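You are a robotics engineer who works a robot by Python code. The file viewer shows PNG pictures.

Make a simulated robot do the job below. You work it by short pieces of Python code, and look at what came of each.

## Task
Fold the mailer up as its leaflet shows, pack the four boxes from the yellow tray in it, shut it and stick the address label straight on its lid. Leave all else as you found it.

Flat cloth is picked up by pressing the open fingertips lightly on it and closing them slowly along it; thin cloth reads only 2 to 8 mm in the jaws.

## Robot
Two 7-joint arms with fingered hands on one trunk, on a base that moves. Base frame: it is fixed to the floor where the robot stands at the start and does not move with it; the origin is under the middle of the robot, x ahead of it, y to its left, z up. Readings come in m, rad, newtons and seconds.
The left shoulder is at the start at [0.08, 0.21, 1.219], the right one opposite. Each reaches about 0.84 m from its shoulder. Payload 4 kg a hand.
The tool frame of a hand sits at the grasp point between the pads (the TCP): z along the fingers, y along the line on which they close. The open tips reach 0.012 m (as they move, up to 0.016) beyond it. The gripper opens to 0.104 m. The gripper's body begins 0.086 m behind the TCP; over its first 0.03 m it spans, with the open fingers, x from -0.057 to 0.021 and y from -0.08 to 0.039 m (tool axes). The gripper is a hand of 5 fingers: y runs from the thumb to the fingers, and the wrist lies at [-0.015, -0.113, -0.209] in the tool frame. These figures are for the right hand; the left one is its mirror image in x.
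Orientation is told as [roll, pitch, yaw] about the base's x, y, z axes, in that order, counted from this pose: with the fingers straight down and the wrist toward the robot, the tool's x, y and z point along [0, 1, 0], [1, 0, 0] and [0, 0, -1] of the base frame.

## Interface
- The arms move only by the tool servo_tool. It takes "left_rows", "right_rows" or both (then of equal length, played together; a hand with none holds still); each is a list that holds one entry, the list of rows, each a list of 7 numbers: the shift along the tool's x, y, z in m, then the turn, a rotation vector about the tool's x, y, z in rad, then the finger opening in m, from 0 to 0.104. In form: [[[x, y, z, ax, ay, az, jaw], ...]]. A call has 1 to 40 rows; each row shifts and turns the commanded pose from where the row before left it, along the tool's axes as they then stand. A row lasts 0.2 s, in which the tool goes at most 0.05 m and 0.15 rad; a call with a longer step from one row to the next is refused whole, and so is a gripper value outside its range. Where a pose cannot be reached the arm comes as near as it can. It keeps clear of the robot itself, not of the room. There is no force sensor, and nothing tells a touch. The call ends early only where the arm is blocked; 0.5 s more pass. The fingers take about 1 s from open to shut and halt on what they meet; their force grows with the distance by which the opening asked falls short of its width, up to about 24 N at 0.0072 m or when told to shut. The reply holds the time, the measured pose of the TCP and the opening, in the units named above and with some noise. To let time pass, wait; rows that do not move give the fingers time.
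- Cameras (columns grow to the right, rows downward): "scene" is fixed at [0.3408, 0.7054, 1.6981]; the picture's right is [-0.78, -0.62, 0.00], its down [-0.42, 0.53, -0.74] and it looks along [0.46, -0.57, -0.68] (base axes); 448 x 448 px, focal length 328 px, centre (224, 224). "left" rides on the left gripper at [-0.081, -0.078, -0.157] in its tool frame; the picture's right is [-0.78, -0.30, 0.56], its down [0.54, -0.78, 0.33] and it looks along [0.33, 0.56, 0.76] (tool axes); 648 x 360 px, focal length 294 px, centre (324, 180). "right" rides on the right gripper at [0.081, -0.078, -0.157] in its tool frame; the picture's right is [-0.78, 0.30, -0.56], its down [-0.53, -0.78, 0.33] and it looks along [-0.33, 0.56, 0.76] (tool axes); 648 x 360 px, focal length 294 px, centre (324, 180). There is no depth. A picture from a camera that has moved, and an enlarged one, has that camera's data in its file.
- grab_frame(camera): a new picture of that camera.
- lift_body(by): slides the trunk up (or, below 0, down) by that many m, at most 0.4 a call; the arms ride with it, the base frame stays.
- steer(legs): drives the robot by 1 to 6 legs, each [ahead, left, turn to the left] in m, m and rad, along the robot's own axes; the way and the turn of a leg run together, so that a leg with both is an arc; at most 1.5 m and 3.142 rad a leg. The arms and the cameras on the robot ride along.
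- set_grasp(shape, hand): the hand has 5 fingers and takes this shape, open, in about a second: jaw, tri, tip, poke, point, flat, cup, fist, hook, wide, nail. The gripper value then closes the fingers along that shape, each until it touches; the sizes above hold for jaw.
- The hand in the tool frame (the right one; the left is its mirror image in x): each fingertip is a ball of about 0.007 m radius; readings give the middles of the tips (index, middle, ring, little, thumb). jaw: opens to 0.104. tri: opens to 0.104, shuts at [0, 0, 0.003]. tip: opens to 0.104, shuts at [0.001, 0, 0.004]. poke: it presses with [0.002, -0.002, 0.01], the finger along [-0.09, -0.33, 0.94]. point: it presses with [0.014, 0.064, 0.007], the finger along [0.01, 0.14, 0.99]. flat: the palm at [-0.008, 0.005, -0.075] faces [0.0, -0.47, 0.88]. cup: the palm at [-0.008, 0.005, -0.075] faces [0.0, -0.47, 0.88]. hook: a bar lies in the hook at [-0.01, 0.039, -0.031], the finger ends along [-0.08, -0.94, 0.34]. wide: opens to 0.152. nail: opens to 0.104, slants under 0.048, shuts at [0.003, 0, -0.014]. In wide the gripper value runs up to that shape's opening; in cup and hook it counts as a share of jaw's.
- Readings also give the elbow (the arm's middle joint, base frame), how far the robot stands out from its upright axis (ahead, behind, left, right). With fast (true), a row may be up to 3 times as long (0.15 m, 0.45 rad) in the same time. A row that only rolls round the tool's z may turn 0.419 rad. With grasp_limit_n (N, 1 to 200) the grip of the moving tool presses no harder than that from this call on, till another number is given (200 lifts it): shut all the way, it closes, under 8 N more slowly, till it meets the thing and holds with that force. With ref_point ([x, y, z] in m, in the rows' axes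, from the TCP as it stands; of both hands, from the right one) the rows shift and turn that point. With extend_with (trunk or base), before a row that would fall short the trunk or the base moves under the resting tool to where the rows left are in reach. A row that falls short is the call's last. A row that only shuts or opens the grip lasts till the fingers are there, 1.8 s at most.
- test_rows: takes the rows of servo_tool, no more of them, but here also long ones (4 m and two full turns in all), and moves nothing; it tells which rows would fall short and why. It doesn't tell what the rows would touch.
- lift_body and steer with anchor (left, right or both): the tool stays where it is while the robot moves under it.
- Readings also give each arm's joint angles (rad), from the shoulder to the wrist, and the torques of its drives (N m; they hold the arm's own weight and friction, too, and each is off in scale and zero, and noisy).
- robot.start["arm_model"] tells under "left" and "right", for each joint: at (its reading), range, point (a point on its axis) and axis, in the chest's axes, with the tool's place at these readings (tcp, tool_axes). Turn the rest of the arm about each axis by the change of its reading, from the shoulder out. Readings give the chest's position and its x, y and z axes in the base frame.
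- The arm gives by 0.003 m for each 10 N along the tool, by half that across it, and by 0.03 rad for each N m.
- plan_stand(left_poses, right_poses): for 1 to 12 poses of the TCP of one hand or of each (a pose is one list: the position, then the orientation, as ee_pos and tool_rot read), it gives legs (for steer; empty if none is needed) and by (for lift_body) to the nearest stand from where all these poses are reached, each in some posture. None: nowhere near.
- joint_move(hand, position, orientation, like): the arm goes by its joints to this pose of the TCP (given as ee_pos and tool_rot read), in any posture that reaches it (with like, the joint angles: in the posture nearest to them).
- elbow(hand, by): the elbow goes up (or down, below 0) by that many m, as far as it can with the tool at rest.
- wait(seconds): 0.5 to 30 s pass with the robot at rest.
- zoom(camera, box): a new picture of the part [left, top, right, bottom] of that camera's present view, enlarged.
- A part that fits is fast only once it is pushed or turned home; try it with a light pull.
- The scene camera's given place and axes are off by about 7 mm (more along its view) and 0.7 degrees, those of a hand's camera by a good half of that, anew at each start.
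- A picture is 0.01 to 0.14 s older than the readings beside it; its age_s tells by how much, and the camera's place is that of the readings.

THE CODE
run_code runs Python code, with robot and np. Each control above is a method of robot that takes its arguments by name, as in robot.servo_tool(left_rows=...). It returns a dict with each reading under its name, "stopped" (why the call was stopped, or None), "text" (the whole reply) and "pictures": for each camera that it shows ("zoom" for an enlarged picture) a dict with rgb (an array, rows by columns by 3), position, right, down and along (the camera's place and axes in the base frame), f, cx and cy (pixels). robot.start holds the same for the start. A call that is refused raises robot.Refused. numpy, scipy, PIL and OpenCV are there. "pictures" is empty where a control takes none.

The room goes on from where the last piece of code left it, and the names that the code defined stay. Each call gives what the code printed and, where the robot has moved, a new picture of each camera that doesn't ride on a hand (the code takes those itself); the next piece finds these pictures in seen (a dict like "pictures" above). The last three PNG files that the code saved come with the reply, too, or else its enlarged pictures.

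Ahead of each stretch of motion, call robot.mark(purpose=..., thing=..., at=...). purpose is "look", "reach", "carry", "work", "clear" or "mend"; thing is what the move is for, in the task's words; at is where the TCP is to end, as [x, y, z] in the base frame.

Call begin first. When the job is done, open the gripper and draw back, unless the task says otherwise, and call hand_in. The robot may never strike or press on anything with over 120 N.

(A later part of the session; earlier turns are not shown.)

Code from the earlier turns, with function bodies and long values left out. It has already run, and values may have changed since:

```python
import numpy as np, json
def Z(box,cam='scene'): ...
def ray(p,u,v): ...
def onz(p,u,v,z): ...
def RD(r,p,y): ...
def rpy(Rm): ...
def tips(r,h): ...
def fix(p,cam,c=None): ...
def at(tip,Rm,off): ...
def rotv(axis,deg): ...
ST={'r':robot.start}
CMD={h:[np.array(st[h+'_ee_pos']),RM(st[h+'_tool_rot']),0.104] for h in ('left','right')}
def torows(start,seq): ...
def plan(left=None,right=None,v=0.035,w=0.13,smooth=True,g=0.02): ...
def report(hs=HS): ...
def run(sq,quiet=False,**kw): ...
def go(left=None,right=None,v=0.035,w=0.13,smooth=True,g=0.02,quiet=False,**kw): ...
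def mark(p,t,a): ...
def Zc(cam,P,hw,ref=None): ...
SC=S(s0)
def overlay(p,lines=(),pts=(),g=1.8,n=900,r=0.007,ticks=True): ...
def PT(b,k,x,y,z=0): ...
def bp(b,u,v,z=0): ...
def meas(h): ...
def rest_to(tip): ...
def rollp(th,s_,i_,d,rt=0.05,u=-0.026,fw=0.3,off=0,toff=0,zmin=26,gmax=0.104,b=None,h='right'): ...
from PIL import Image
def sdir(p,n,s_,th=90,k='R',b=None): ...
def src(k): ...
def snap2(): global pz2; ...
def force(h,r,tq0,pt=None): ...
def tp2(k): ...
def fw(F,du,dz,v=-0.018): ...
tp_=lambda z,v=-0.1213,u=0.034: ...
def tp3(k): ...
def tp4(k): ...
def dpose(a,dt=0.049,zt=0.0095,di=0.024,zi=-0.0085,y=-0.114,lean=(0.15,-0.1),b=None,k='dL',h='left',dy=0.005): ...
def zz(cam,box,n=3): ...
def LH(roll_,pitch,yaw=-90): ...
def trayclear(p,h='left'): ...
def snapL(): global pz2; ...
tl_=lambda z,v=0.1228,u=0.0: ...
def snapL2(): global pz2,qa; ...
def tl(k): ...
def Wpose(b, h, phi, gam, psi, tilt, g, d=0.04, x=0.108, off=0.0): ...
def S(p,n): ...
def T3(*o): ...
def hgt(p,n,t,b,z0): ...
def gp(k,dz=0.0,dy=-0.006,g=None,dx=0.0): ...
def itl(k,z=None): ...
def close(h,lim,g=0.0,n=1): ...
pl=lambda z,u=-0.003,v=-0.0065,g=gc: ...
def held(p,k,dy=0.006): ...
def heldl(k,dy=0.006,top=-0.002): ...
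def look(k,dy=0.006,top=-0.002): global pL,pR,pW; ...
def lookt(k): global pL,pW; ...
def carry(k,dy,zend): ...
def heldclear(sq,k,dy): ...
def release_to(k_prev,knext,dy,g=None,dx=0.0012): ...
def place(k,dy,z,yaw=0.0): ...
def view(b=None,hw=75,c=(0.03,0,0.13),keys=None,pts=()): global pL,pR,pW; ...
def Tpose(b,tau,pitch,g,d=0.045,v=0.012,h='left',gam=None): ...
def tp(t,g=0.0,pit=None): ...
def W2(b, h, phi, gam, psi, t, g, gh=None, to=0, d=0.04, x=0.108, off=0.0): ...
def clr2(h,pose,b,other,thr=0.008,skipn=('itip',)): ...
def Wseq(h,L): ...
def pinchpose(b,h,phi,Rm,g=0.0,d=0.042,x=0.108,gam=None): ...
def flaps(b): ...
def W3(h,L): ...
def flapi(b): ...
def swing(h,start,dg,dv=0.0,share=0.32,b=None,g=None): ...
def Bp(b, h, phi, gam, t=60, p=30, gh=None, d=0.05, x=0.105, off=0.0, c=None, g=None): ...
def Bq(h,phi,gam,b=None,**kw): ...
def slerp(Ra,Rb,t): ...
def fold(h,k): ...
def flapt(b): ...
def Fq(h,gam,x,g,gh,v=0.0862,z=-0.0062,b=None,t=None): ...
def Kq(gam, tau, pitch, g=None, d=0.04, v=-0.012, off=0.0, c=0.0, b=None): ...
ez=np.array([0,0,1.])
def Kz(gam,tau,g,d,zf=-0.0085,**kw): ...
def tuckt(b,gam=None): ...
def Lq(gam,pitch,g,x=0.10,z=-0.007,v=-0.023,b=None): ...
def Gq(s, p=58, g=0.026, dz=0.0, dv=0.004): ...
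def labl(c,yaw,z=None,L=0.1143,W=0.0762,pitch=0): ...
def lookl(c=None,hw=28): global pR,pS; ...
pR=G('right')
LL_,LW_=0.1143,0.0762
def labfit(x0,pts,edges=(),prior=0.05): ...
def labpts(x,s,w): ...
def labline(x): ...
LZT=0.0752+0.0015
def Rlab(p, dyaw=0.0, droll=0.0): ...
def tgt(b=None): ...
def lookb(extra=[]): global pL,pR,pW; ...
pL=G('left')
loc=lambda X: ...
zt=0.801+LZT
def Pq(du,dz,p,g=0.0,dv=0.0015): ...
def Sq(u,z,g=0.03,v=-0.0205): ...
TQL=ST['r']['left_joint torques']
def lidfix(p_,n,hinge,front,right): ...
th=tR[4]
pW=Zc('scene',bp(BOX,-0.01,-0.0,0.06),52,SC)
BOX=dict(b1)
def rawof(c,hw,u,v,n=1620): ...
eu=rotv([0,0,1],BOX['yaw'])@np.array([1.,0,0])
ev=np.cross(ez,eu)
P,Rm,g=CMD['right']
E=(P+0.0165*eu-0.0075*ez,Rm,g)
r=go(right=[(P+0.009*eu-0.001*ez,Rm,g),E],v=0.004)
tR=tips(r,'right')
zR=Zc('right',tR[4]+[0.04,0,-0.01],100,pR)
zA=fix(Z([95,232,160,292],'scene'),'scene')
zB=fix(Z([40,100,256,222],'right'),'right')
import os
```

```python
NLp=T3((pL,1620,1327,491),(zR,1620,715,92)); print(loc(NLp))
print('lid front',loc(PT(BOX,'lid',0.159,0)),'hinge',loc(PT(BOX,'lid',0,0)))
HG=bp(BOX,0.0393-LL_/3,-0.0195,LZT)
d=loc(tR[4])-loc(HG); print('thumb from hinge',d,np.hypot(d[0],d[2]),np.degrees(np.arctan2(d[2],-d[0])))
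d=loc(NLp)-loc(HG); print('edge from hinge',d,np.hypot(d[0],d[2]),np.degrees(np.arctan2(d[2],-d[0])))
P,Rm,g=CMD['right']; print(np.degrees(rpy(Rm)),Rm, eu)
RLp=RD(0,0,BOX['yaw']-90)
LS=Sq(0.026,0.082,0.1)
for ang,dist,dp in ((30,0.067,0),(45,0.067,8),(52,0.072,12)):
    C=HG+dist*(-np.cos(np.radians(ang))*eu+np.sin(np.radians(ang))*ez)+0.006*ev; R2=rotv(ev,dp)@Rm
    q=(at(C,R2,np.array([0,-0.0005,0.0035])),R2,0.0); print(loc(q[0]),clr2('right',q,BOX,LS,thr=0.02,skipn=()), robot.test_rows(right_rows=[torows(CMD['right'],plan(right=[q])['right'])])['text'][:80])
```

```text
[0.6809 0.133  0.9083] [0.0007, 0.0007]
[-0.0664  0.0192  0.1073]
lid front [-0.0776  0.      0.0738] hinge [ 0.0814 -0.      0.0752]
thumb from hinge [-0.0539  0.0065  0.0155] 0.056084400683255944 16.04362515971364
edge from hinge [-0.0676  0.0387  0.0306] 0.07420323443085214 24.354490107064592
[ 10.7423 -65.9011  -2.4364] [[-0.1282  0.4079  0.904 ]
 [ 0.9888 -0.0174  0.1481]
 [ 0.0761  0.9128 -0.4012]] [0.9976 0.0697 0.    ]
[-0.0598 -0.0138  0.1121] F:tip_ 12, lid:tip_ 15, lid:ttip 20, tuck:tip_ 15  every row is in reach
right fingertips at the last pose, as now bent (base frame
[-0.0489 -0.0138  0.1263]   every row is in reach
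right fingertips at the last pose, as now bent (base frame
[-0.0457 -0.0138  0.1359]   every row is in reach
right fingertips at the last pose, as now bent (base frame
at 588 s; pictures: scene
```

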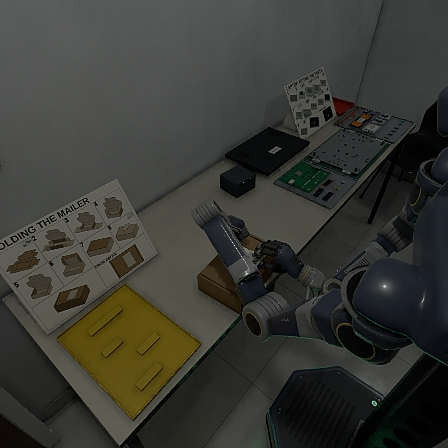

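```python
def Cq(ang,dist,dp,g=0.0):
    C=HG+dist*(-np.cos(np.radians(ang))*eu+np.sin(np.radians(ang))*ez)+0.006*ev; R2=rotv(ev,dp)@RP0
    return [at(C,R2,np.array([0,-0.0005,0.0035])),R2,g]
RP0=CMD['right'][1].copy()
P,Rm,g=CMD['right']; E=Cq(27.5,0.0645,0,0.005); print(loc(P),loc(E[0]))
lp=[list(Sq(u,z,g_)) for u,z,g_ in ((0.038,0.109,0.05),(0.034,0.108,0.072),(0.030,0.106,0.092),(0.028,0.102,0.1),(0.027,0.097,0.1),(0.027,0.092,0.1),(0.027,0.088,0.1),(0.027,0.085,0.1),(0.027,0.083,0.1))]
rp=[[P+(E[0]-P)*t,Rm,g+(0.005-g)*t] for t in (0.08,0.2,0.35,0.5,0.65,0.8,0.92,1,1)]
mark('mend','address label',E[0])
r=run({'left':lp,'right':rp}); print(force('left',r,TQL),[loc(t).tolist() for t in tips(r,'left')],r['right_fingertips'])
lookb(); tR=tips(r,'right'); zR=Zc('right',tR[4]+[0.04,0,-0.01],100,pR)
Image.fromarray(overlay(pL,[],[],n=1620,g=1.6)).save('b.png'); Image.fromarray(overlay(zR,[],[],n=1620,g=3.0)).save('c.png')
```

```text
[-0.0494 -0.0148  0.1097] [-0.059  -0.0138  0.1083]
left P [0.7743 0.0985 0.8872] err mm [-2.5 -1.4  3.2] rot err deg [-0.8 -0.2 -0.2] gap 0.0948 q [-0.16  0.71 -0.17  1.2   0.71 -1.61 -1.06] tq [ 0.9  8.7 -0.4  3.9 -0.1  0.1 -0.1]
right P [0.6901 0.1017 0.9086] err mm [-0.4  1.1 -0.7] rot err deg [ 0.  -0.3  0.2] gap 0.0044 q [ 1.14  0.47 -2.5   1.64  1.51  1.31 -1.1 ] tq [ 0.5  1.8  1.3  4.3 -0.7  0.6  0. ]
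(array([ 1.1, -0.7,  8. ]), array([1.111])) [[0.018, -0.0793, 0.0843], [0.0357, -0.0797, 0.0824], [0.0529, -0.0789, 0.0872], [0.0665, -0.075, 0.1055], [0.0246, 0.0359, 0.0836]] [[0.005, 0.0088, 0.0041], [-0.0108, 0.0096, 0.0035], [-0.0268, 0.0103, 0.0004], [-0.0432, 0.0125, -0.0125], [0.0, -0.0108, 0.0023]]
at 593 s; pictures: scene, a.png, b.png, c.png
```

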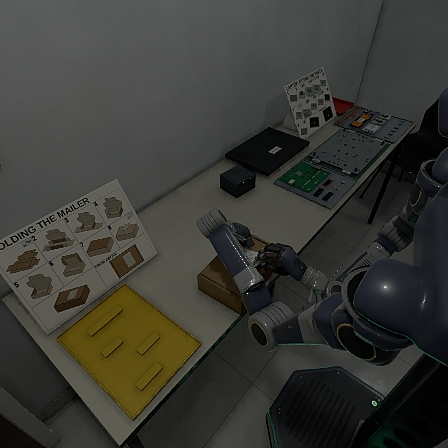

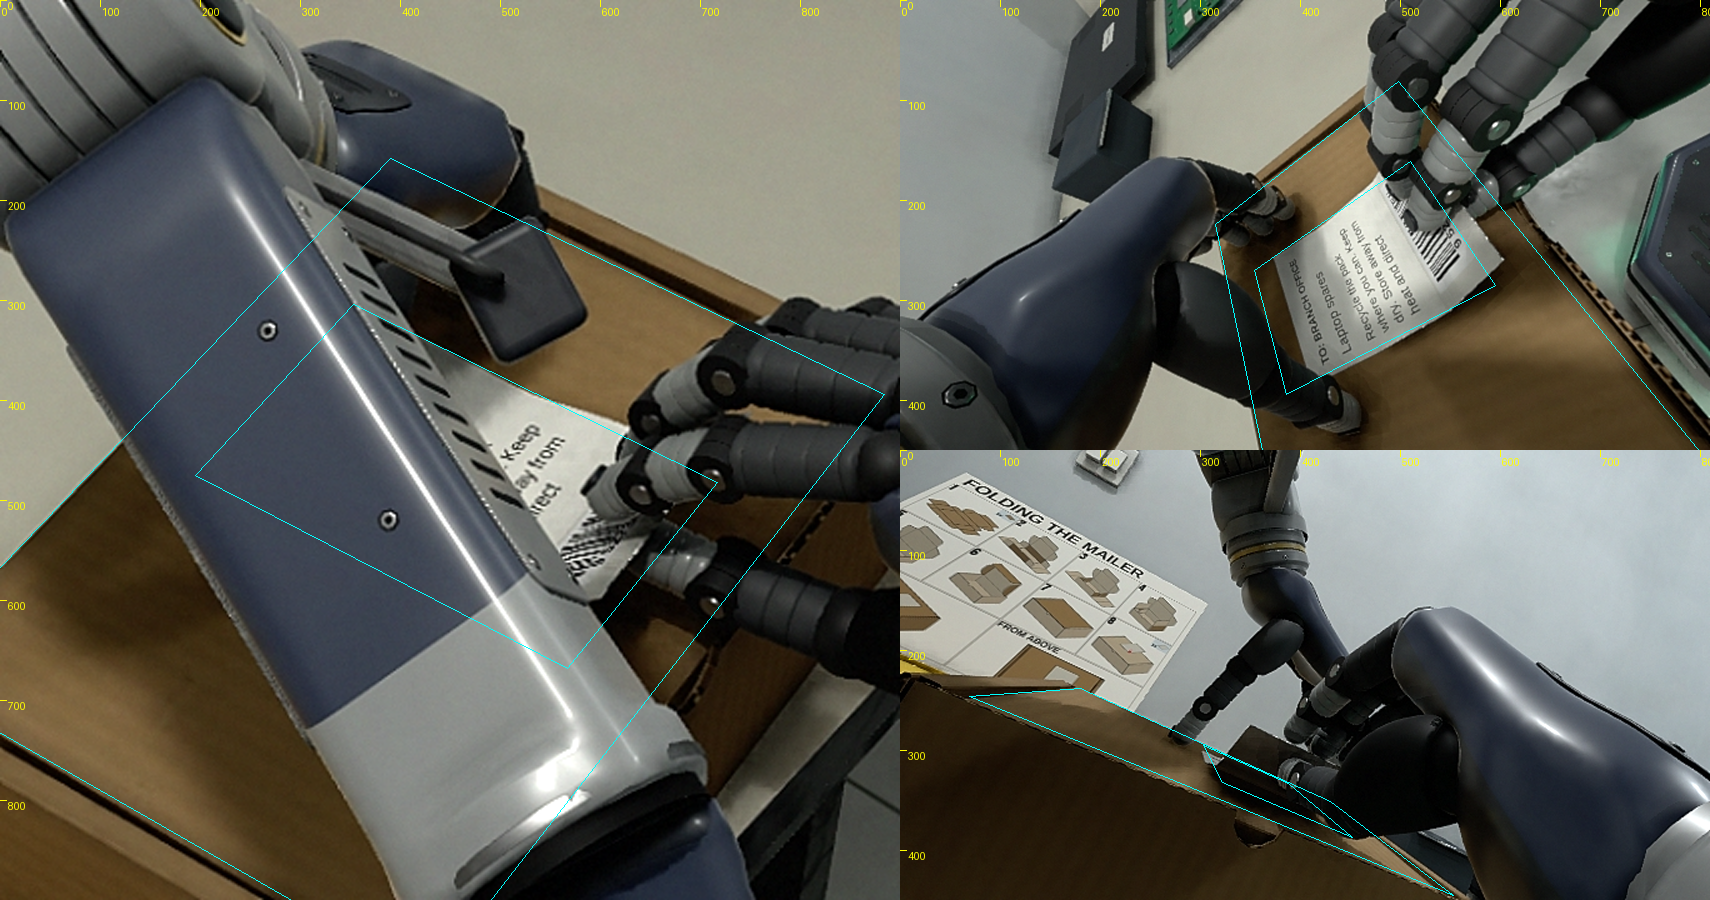

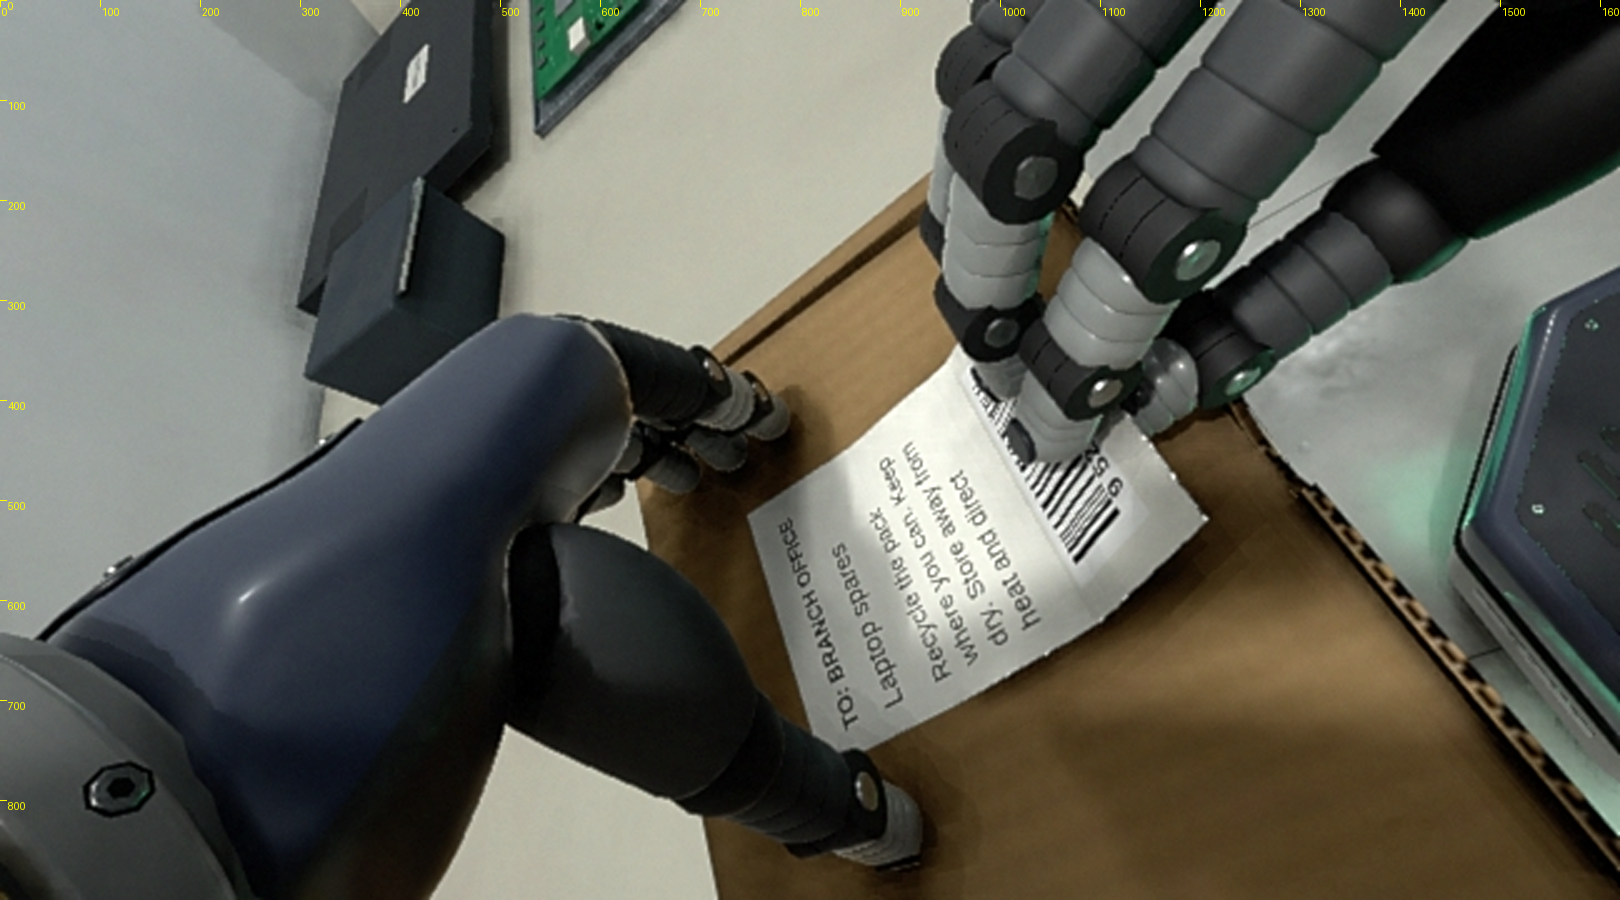

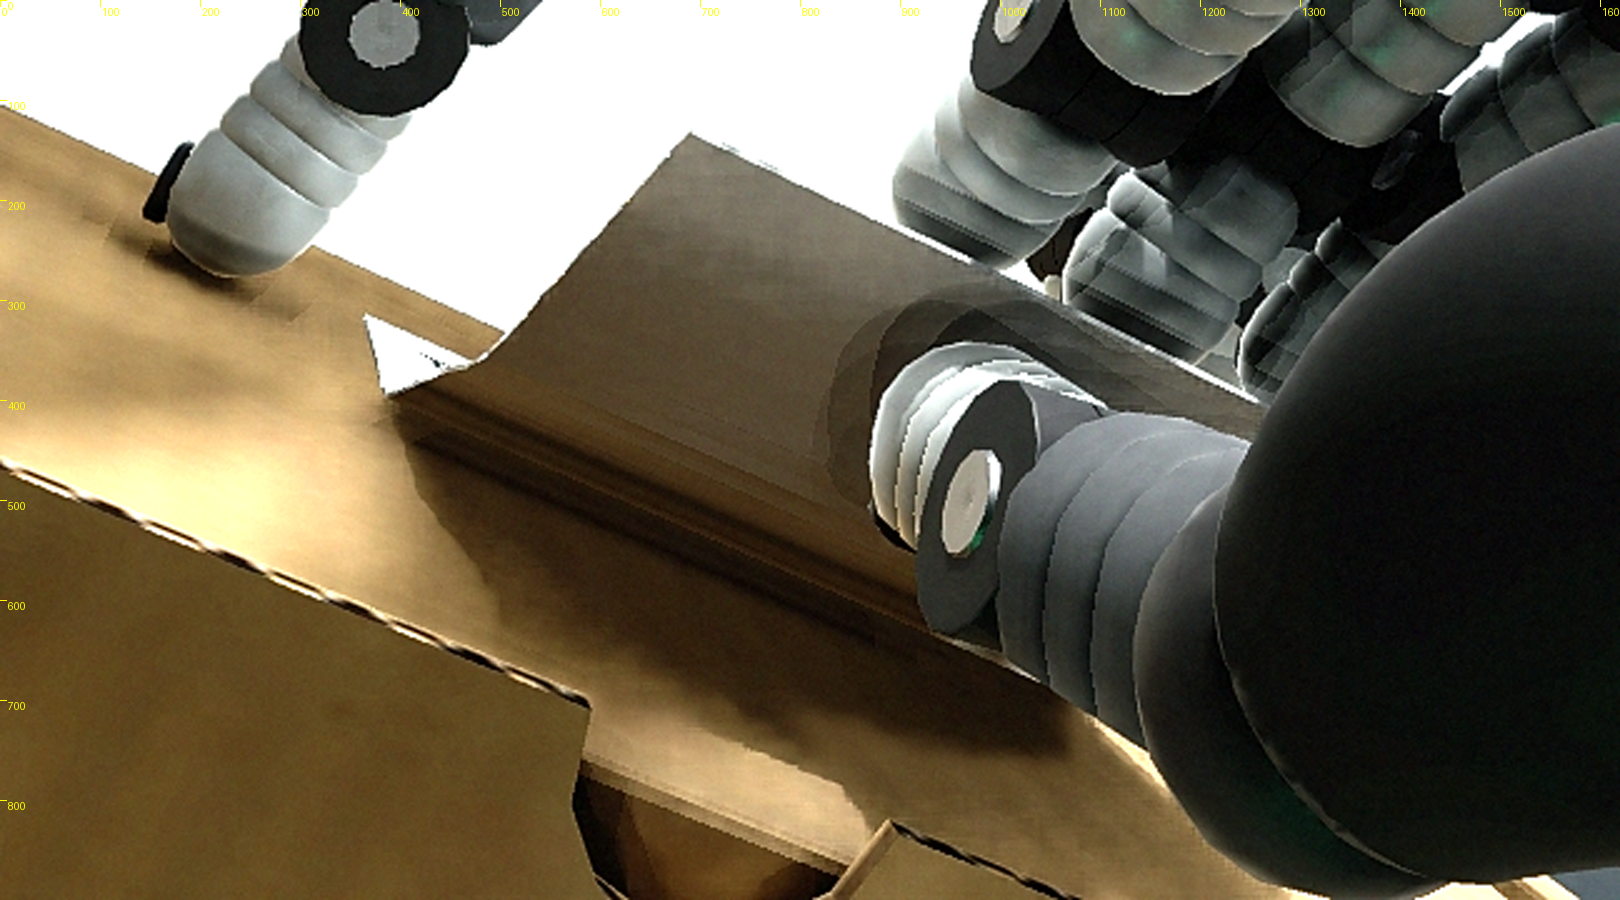

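```python
r=close('right',5,0.0); TQR=r['right_joint torques']
mark('mend','address label',Cq(52,0.069,12)[0])
rp=[Cq(a,d,p) for a,d,p in ((30,0.0645,1),(35,0.0645,3),(41,0.0645,6),(47,0.065,9),(51,0.066,11),(52,0.0675,12))]
r=run({'right':rp}); print(force('right',r,TQR),force('left',r,TQL),r['right_fingertips'])
def lookc():
    global zR,tR
    lookb(); tR=tips(ST['r'],'right'); zR=Zc('right',tR[4]+[0.04,0,-0.015],110,pR)
    Image.fromarray(overlay(pL,[],[],n=1620,g=1.6)).save('b.png'); Image.fromarray(overlay(zR,[],[],n=1620,g=2.6)).save('c.png')
lookc()
```

```text
gap 0.0001 [[0.0058, 0.0064, 0.0036], [-0.0112, 0.0081, 0.0045], [-0.027, 0.0018, 0.0006], [-0.0434, 0.0039, -0.0121], [0.0, -0.0058, 0.0032]] [-0.0008  0.0012 -0.0004]
right P [0.7068 0.1021 0.9352] err mm [0.2 0.4 1.9] rot err deg [ 0.1 -0.3 -0. ] gap 0.0001 q [ 1.2   0.46 -2.39  1.87  1.82  1.12 -1.42] tq [ 0.2  1.3  1.2  4.5 -0.8  0.3  0. ]
(array([-2.1, -2.8, -0.7]), array([0.1902])) (array([0.5, 1. , 8.3]), array([0.4774])) [[0.0071, 0.0062, 0.0042], [-0.0097, 0.0075, 0.0037], [-0.0272, 0.0004, 0.0], [-0.0435, 0.003, -0.012], [-0.0007, -0.0045, 0.0028]]
at 601 s; pictures: scene, a.png, b.png, c.png
```

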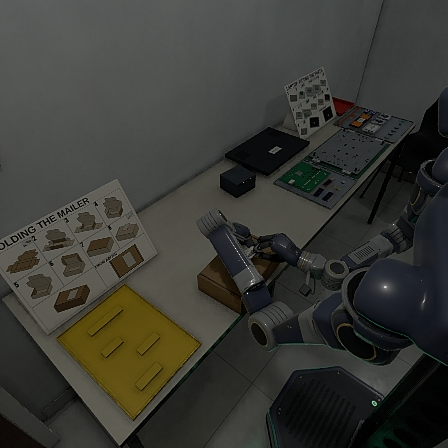

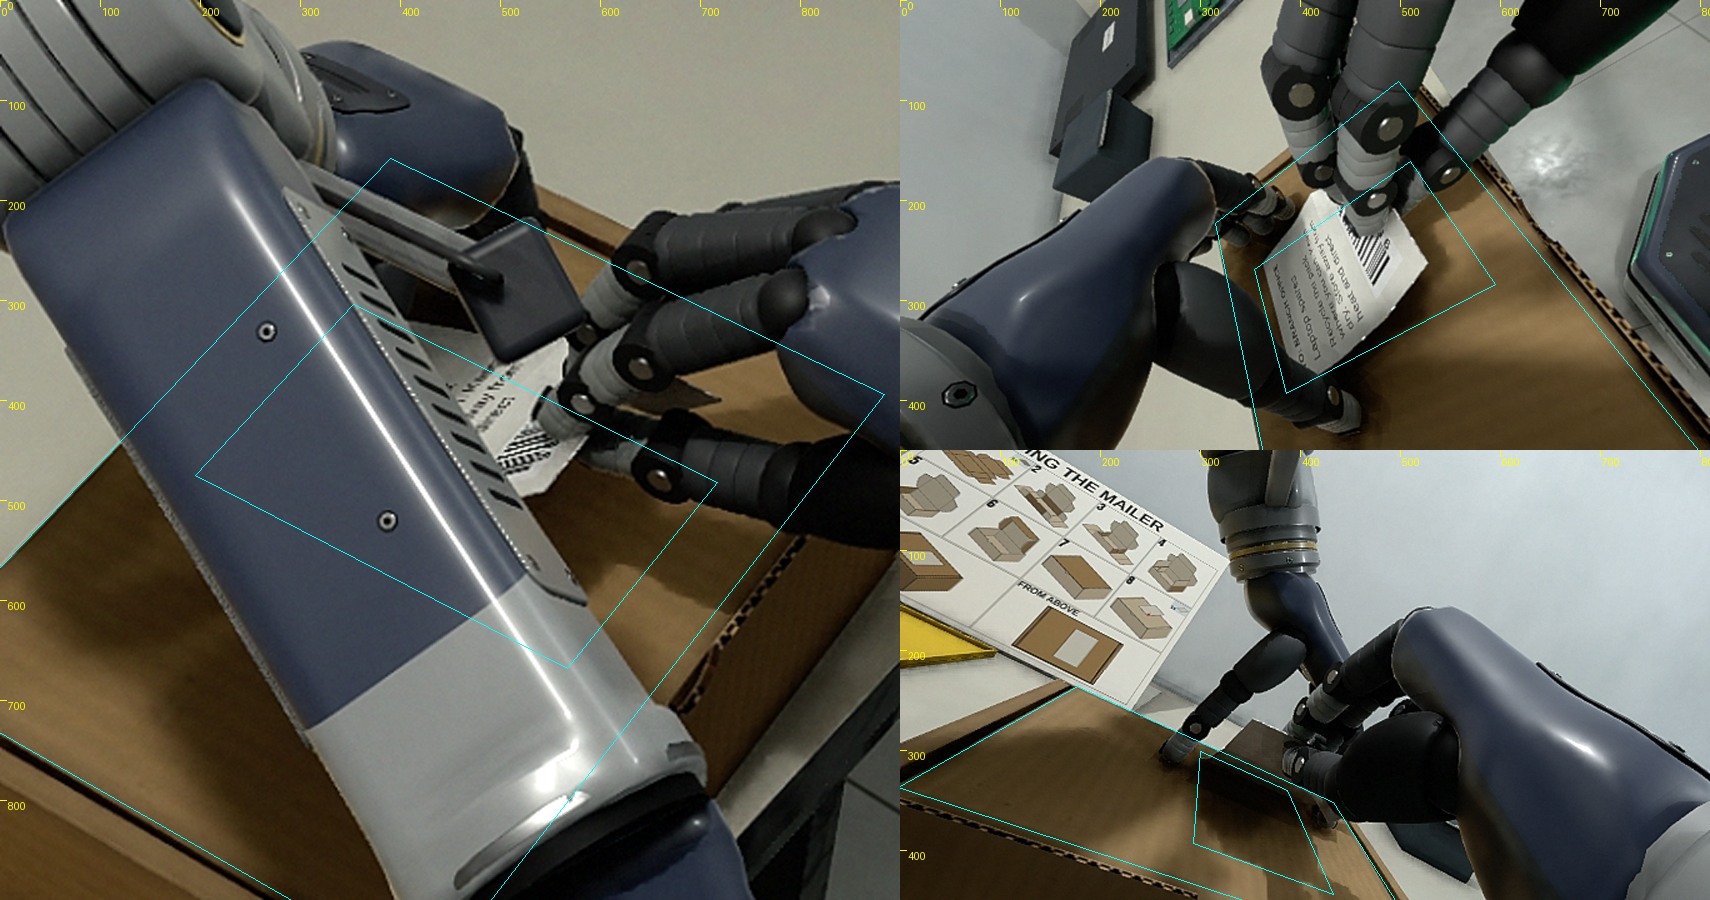

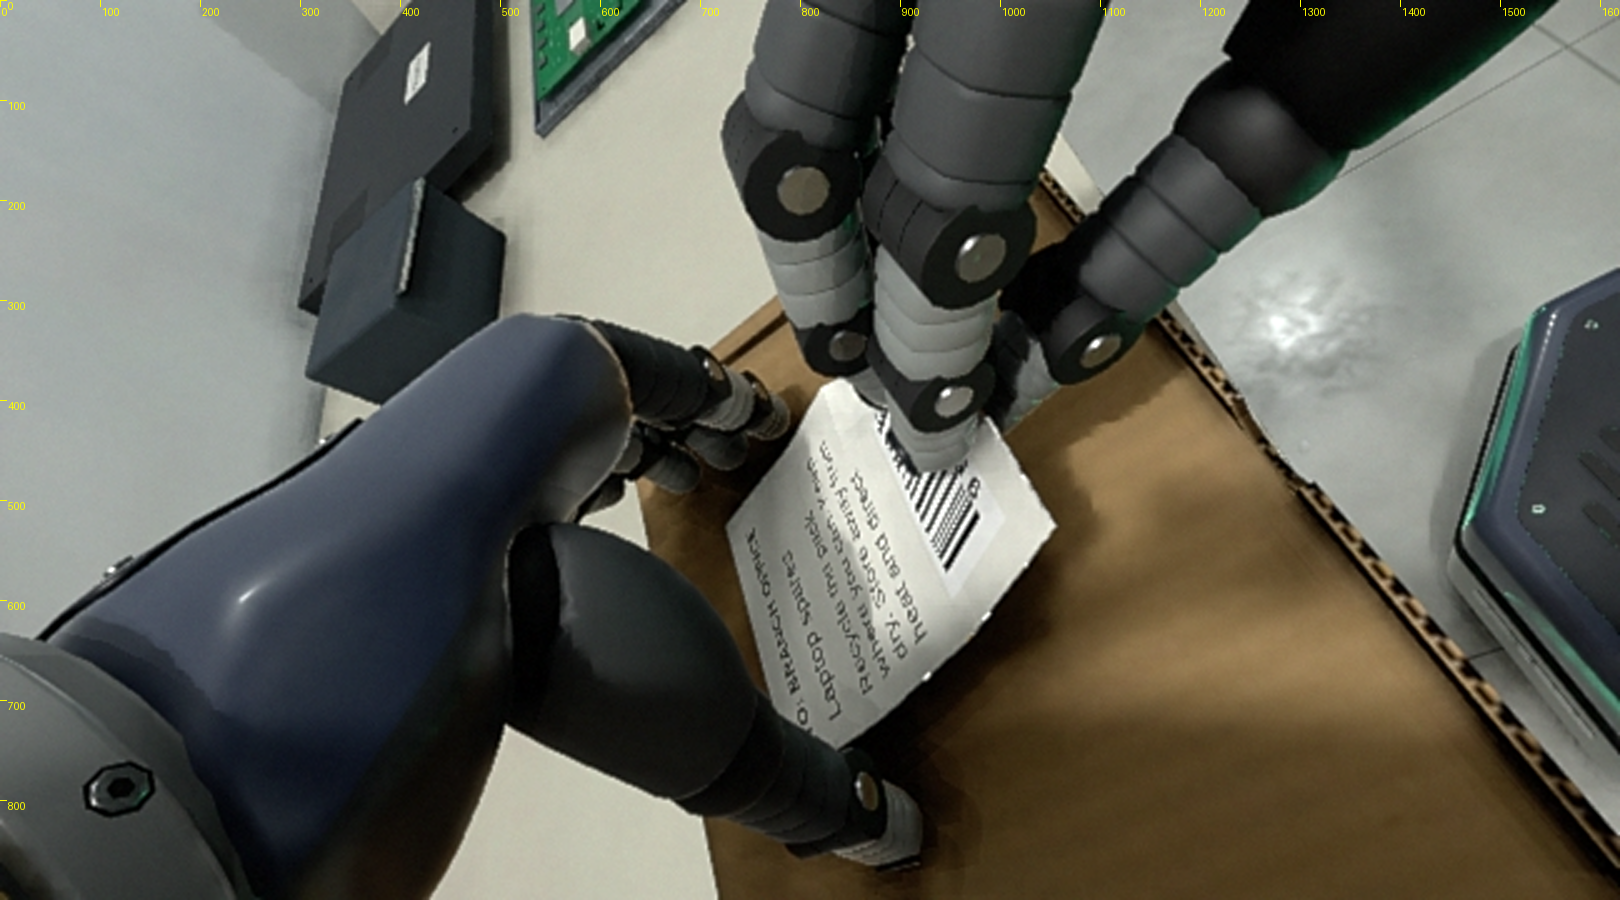

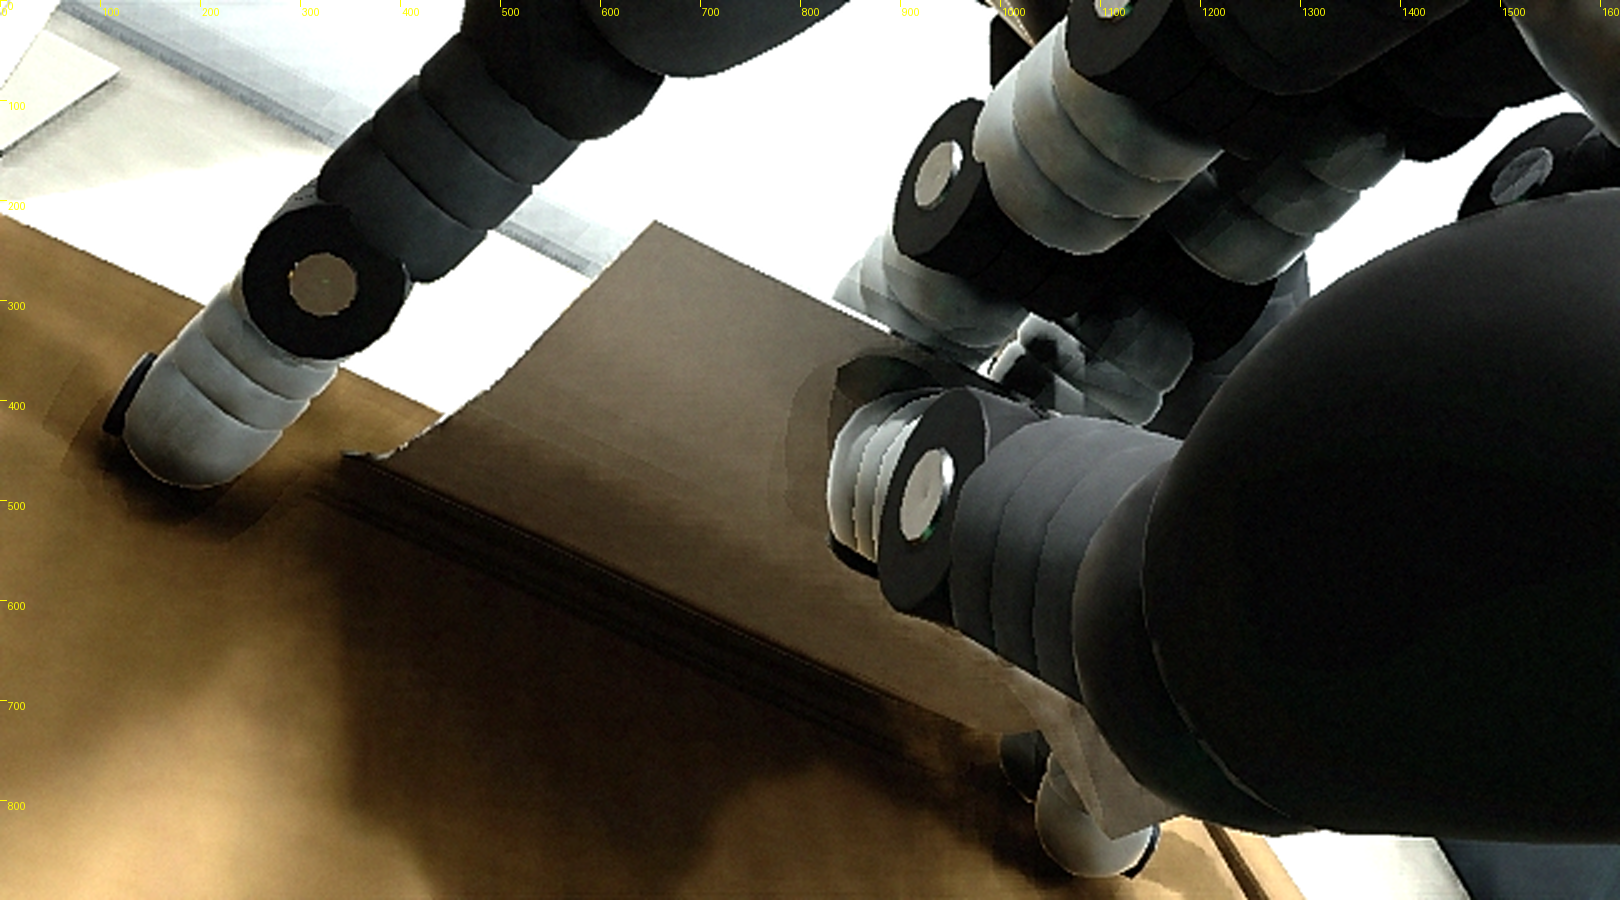

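```python
def planeof(p,n,a,b):
    o,d1=ray(p,a[0]*S(p,n),a[1]*S(p,n)); _,d2=ray(p,b[0]*S(p,n),b[1]*S(p,n)); nn=np.cross(d1,d2); return o,nn/np.linalg.norm(nn)
def hit(p,n,uv,pl):
    o,d=ray(p,uv[0]*S(p,n),uv[1]*S(p,n)); return o+d*((pl[0]-o)@pl[1])/(d@pl[1])
plL=planeof(pL,1620,(727,525),(780,695))
FLc=hit(zR,1620,(343,455),plL); print('FL',loc(FLc))
print('NR',loc(T3((pW,900,720,400),(zR,1620,1113,838))),'NL',loc(T3((pL,1620,1056,526),(zR,1620,655,220))))
print('FR on lid',loc(onz(pL,727*S(pL,1620),525*S(pL,1620),zt)),loc(onz(pL,727*S(pL,1620),525*S(pL,1620),zt+0.005)))
print([loc(t).tolist() for t in tR])
z1=Zc('right',bp(BOX,0.04,-0.02,0.08),70,pR); z3=Zc('scene',tR[4]+[0.02,-0.01,-0.01],20,SC)
Image.fromarray(overlay(z1,[],[],n=1620,g=5.0)).save('a.png'); Image.fromarray(overlay(z3,[],[],n=1000,g=2.4)).save('b.png')
```

```text
FL [0.0474 0.0174 0.0759]
[0.6945 0.0708 0.9142] [0.0076, 0.0076]
[0.7011 0.1346 0.9375] [0.0004, 0.0004]
NR [-0.0571 -0.0438  0.1132] NL [-0.0461  0.0194  0.1365]
FR on lid [ 0.0489 -0.0592  0.0767] [ 0.0457 -0.0556  0.0817]
[[-0.0359, -0.0063, 0.1374], [-0.0349, -0.0231, 0.1373], [-0.0413, -0.0405, 0.1321], [-0.0488, -0.0579, 0.1397], [-0.043, -0.0137, 0.1289]]
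at 605 s; pictures: a.png, b.png
```

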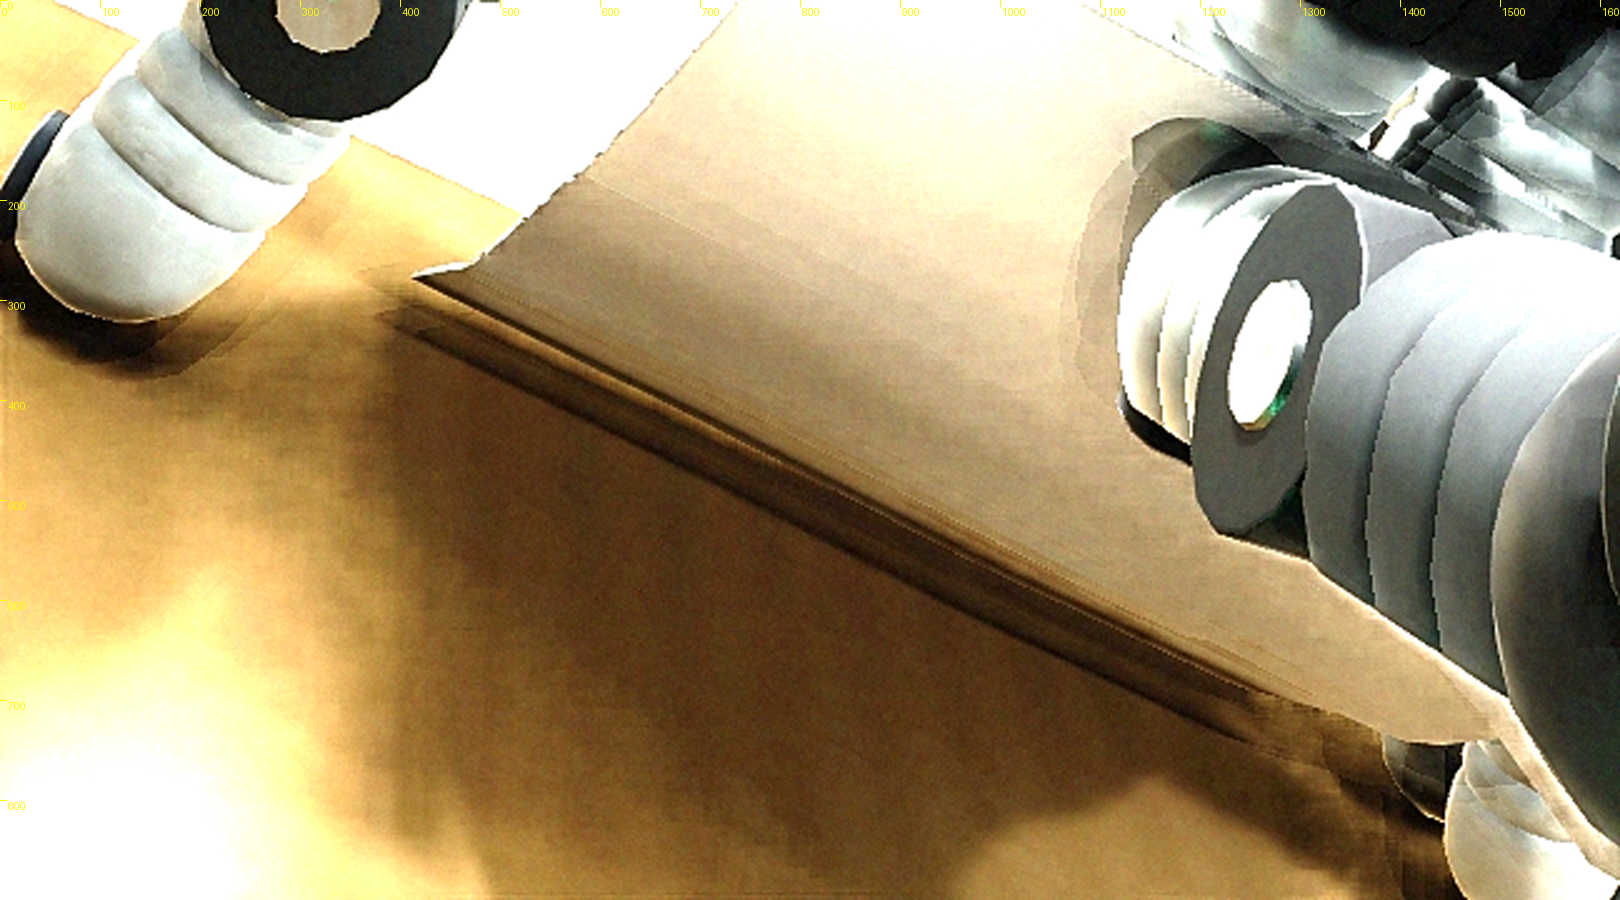

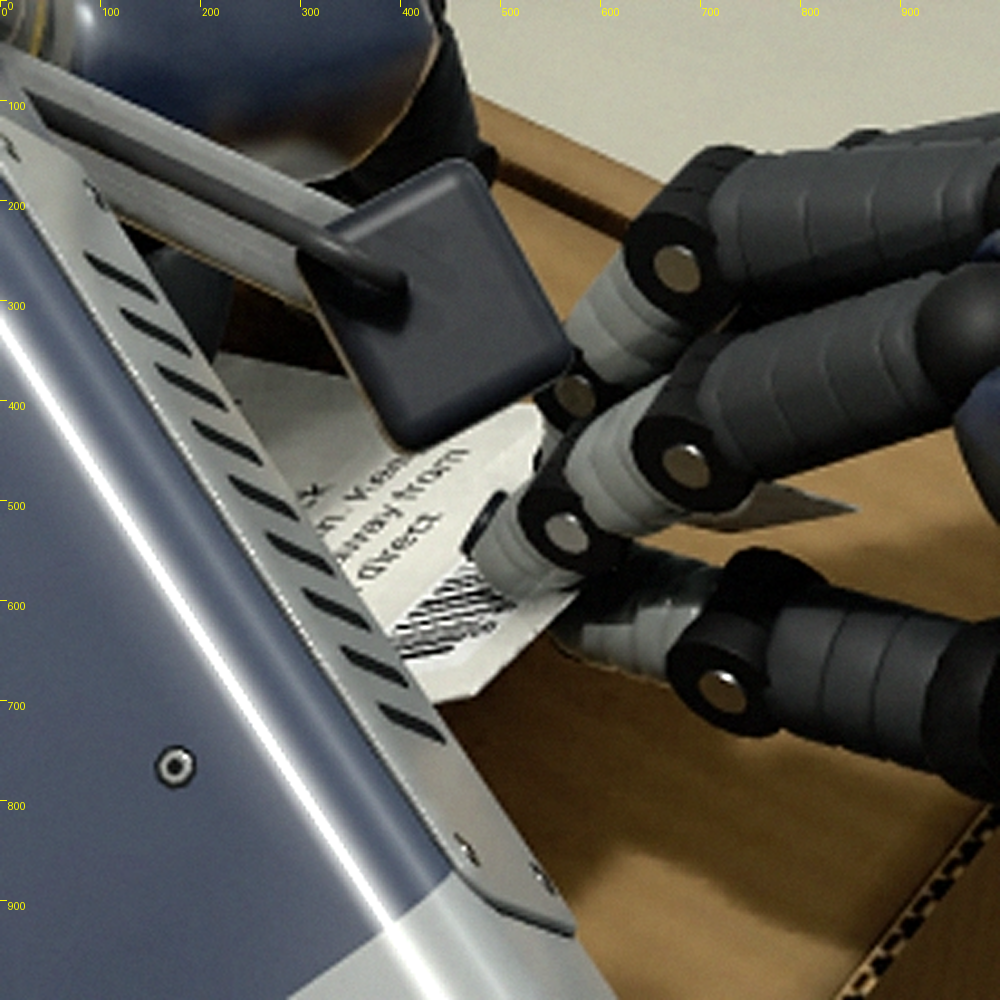

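```python
def Dq(u,z,dp,g=0.0,v=-0.0138,dyaw=0.0):
    R2=rotv(ez,dyaw)@rotv(ev,dp)@RP0
    return [at(bp(BOX,u,v,z),R2,np.array([0,-0.0005,0.0035])),R2,g]
P,Rm,g=CMD['right']; print(loc(P+Rm@np.array([0,-0.0005,0.0035])))
rp=[Dq(-0.0400,0.1285,11.5),Dq(-0.0395,0.1245,9.5,dyaw=-0.2),Dq(-0.039,0.119,7,dyaw=-0.4),Dq(-0.0387,0.1135,4.5,dyaw=-0.6),Dq(-0.0385,0.109,2.5,dyaw=-0.7),Dq(-0.0383,0.107,2,dyaw=-0.7),Dq(-0.0383,0.107,2,dyaw=-0.7),Dq(-0.0383,0.107,2,dyaw=-0.7)]
lp=[list(Sq(u,z,g_)) for u,z,g_ in ((0.027,0.088,0.1),(0.027,0.096,0.1),(0.028,0.103,0.1),(0.029,0.107,0.085),(0.030,0.108,0.065),(0.030,0.107,0.047),(0.030,0.105,0.034),(0.030,0.103,0.03))]
for a,b in zip(lp,rp): print(clr2('right',b,BOX,a,thr=0.01,skipn=()))
mark('mend','address label',rp[-1][0])
r=run({'left':lp,'right':rp}); print(r['right_fingertips']); lookc()
```

```text
[-0.0404 -0.0135  0.1299]
 
 
 
 
 
 
 
 
left P [0.7782 0.0991 0.904 ] err mm [-1.6 -1.   0. ] rot err deg [-0.1  0.1 -0.2] gap 0.0318 q [-0.16  0.75 -0.17  1.21  0.71 -1.65 -1.03] tq [ 1.2 12.   0.7  5.9  0.6  0.4 -0.1]
right P [0.7087 0.1016 0.9106] err mm [0.4 0.1 0.6] rot err deg [ 0.1 -0.   0.3] gap 0.0001 q [ 1.14  0.45 -2.43  1.66  1.55  1.23 -1.14] tq [ 0.5  2.   1.1  4.4 -0.7  0.6 -0. ]
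[[0.0071, 0.0062, 0.0042], [-0.0112, 0.0073, 0.004], [-0.0272, 0.0004, 0.0], [-0.0435, 0.003, -0.012], [0.001, -0.0051, 0.0027]]
at 608 s; pictures: scene, a.png, b.png, c.png
```

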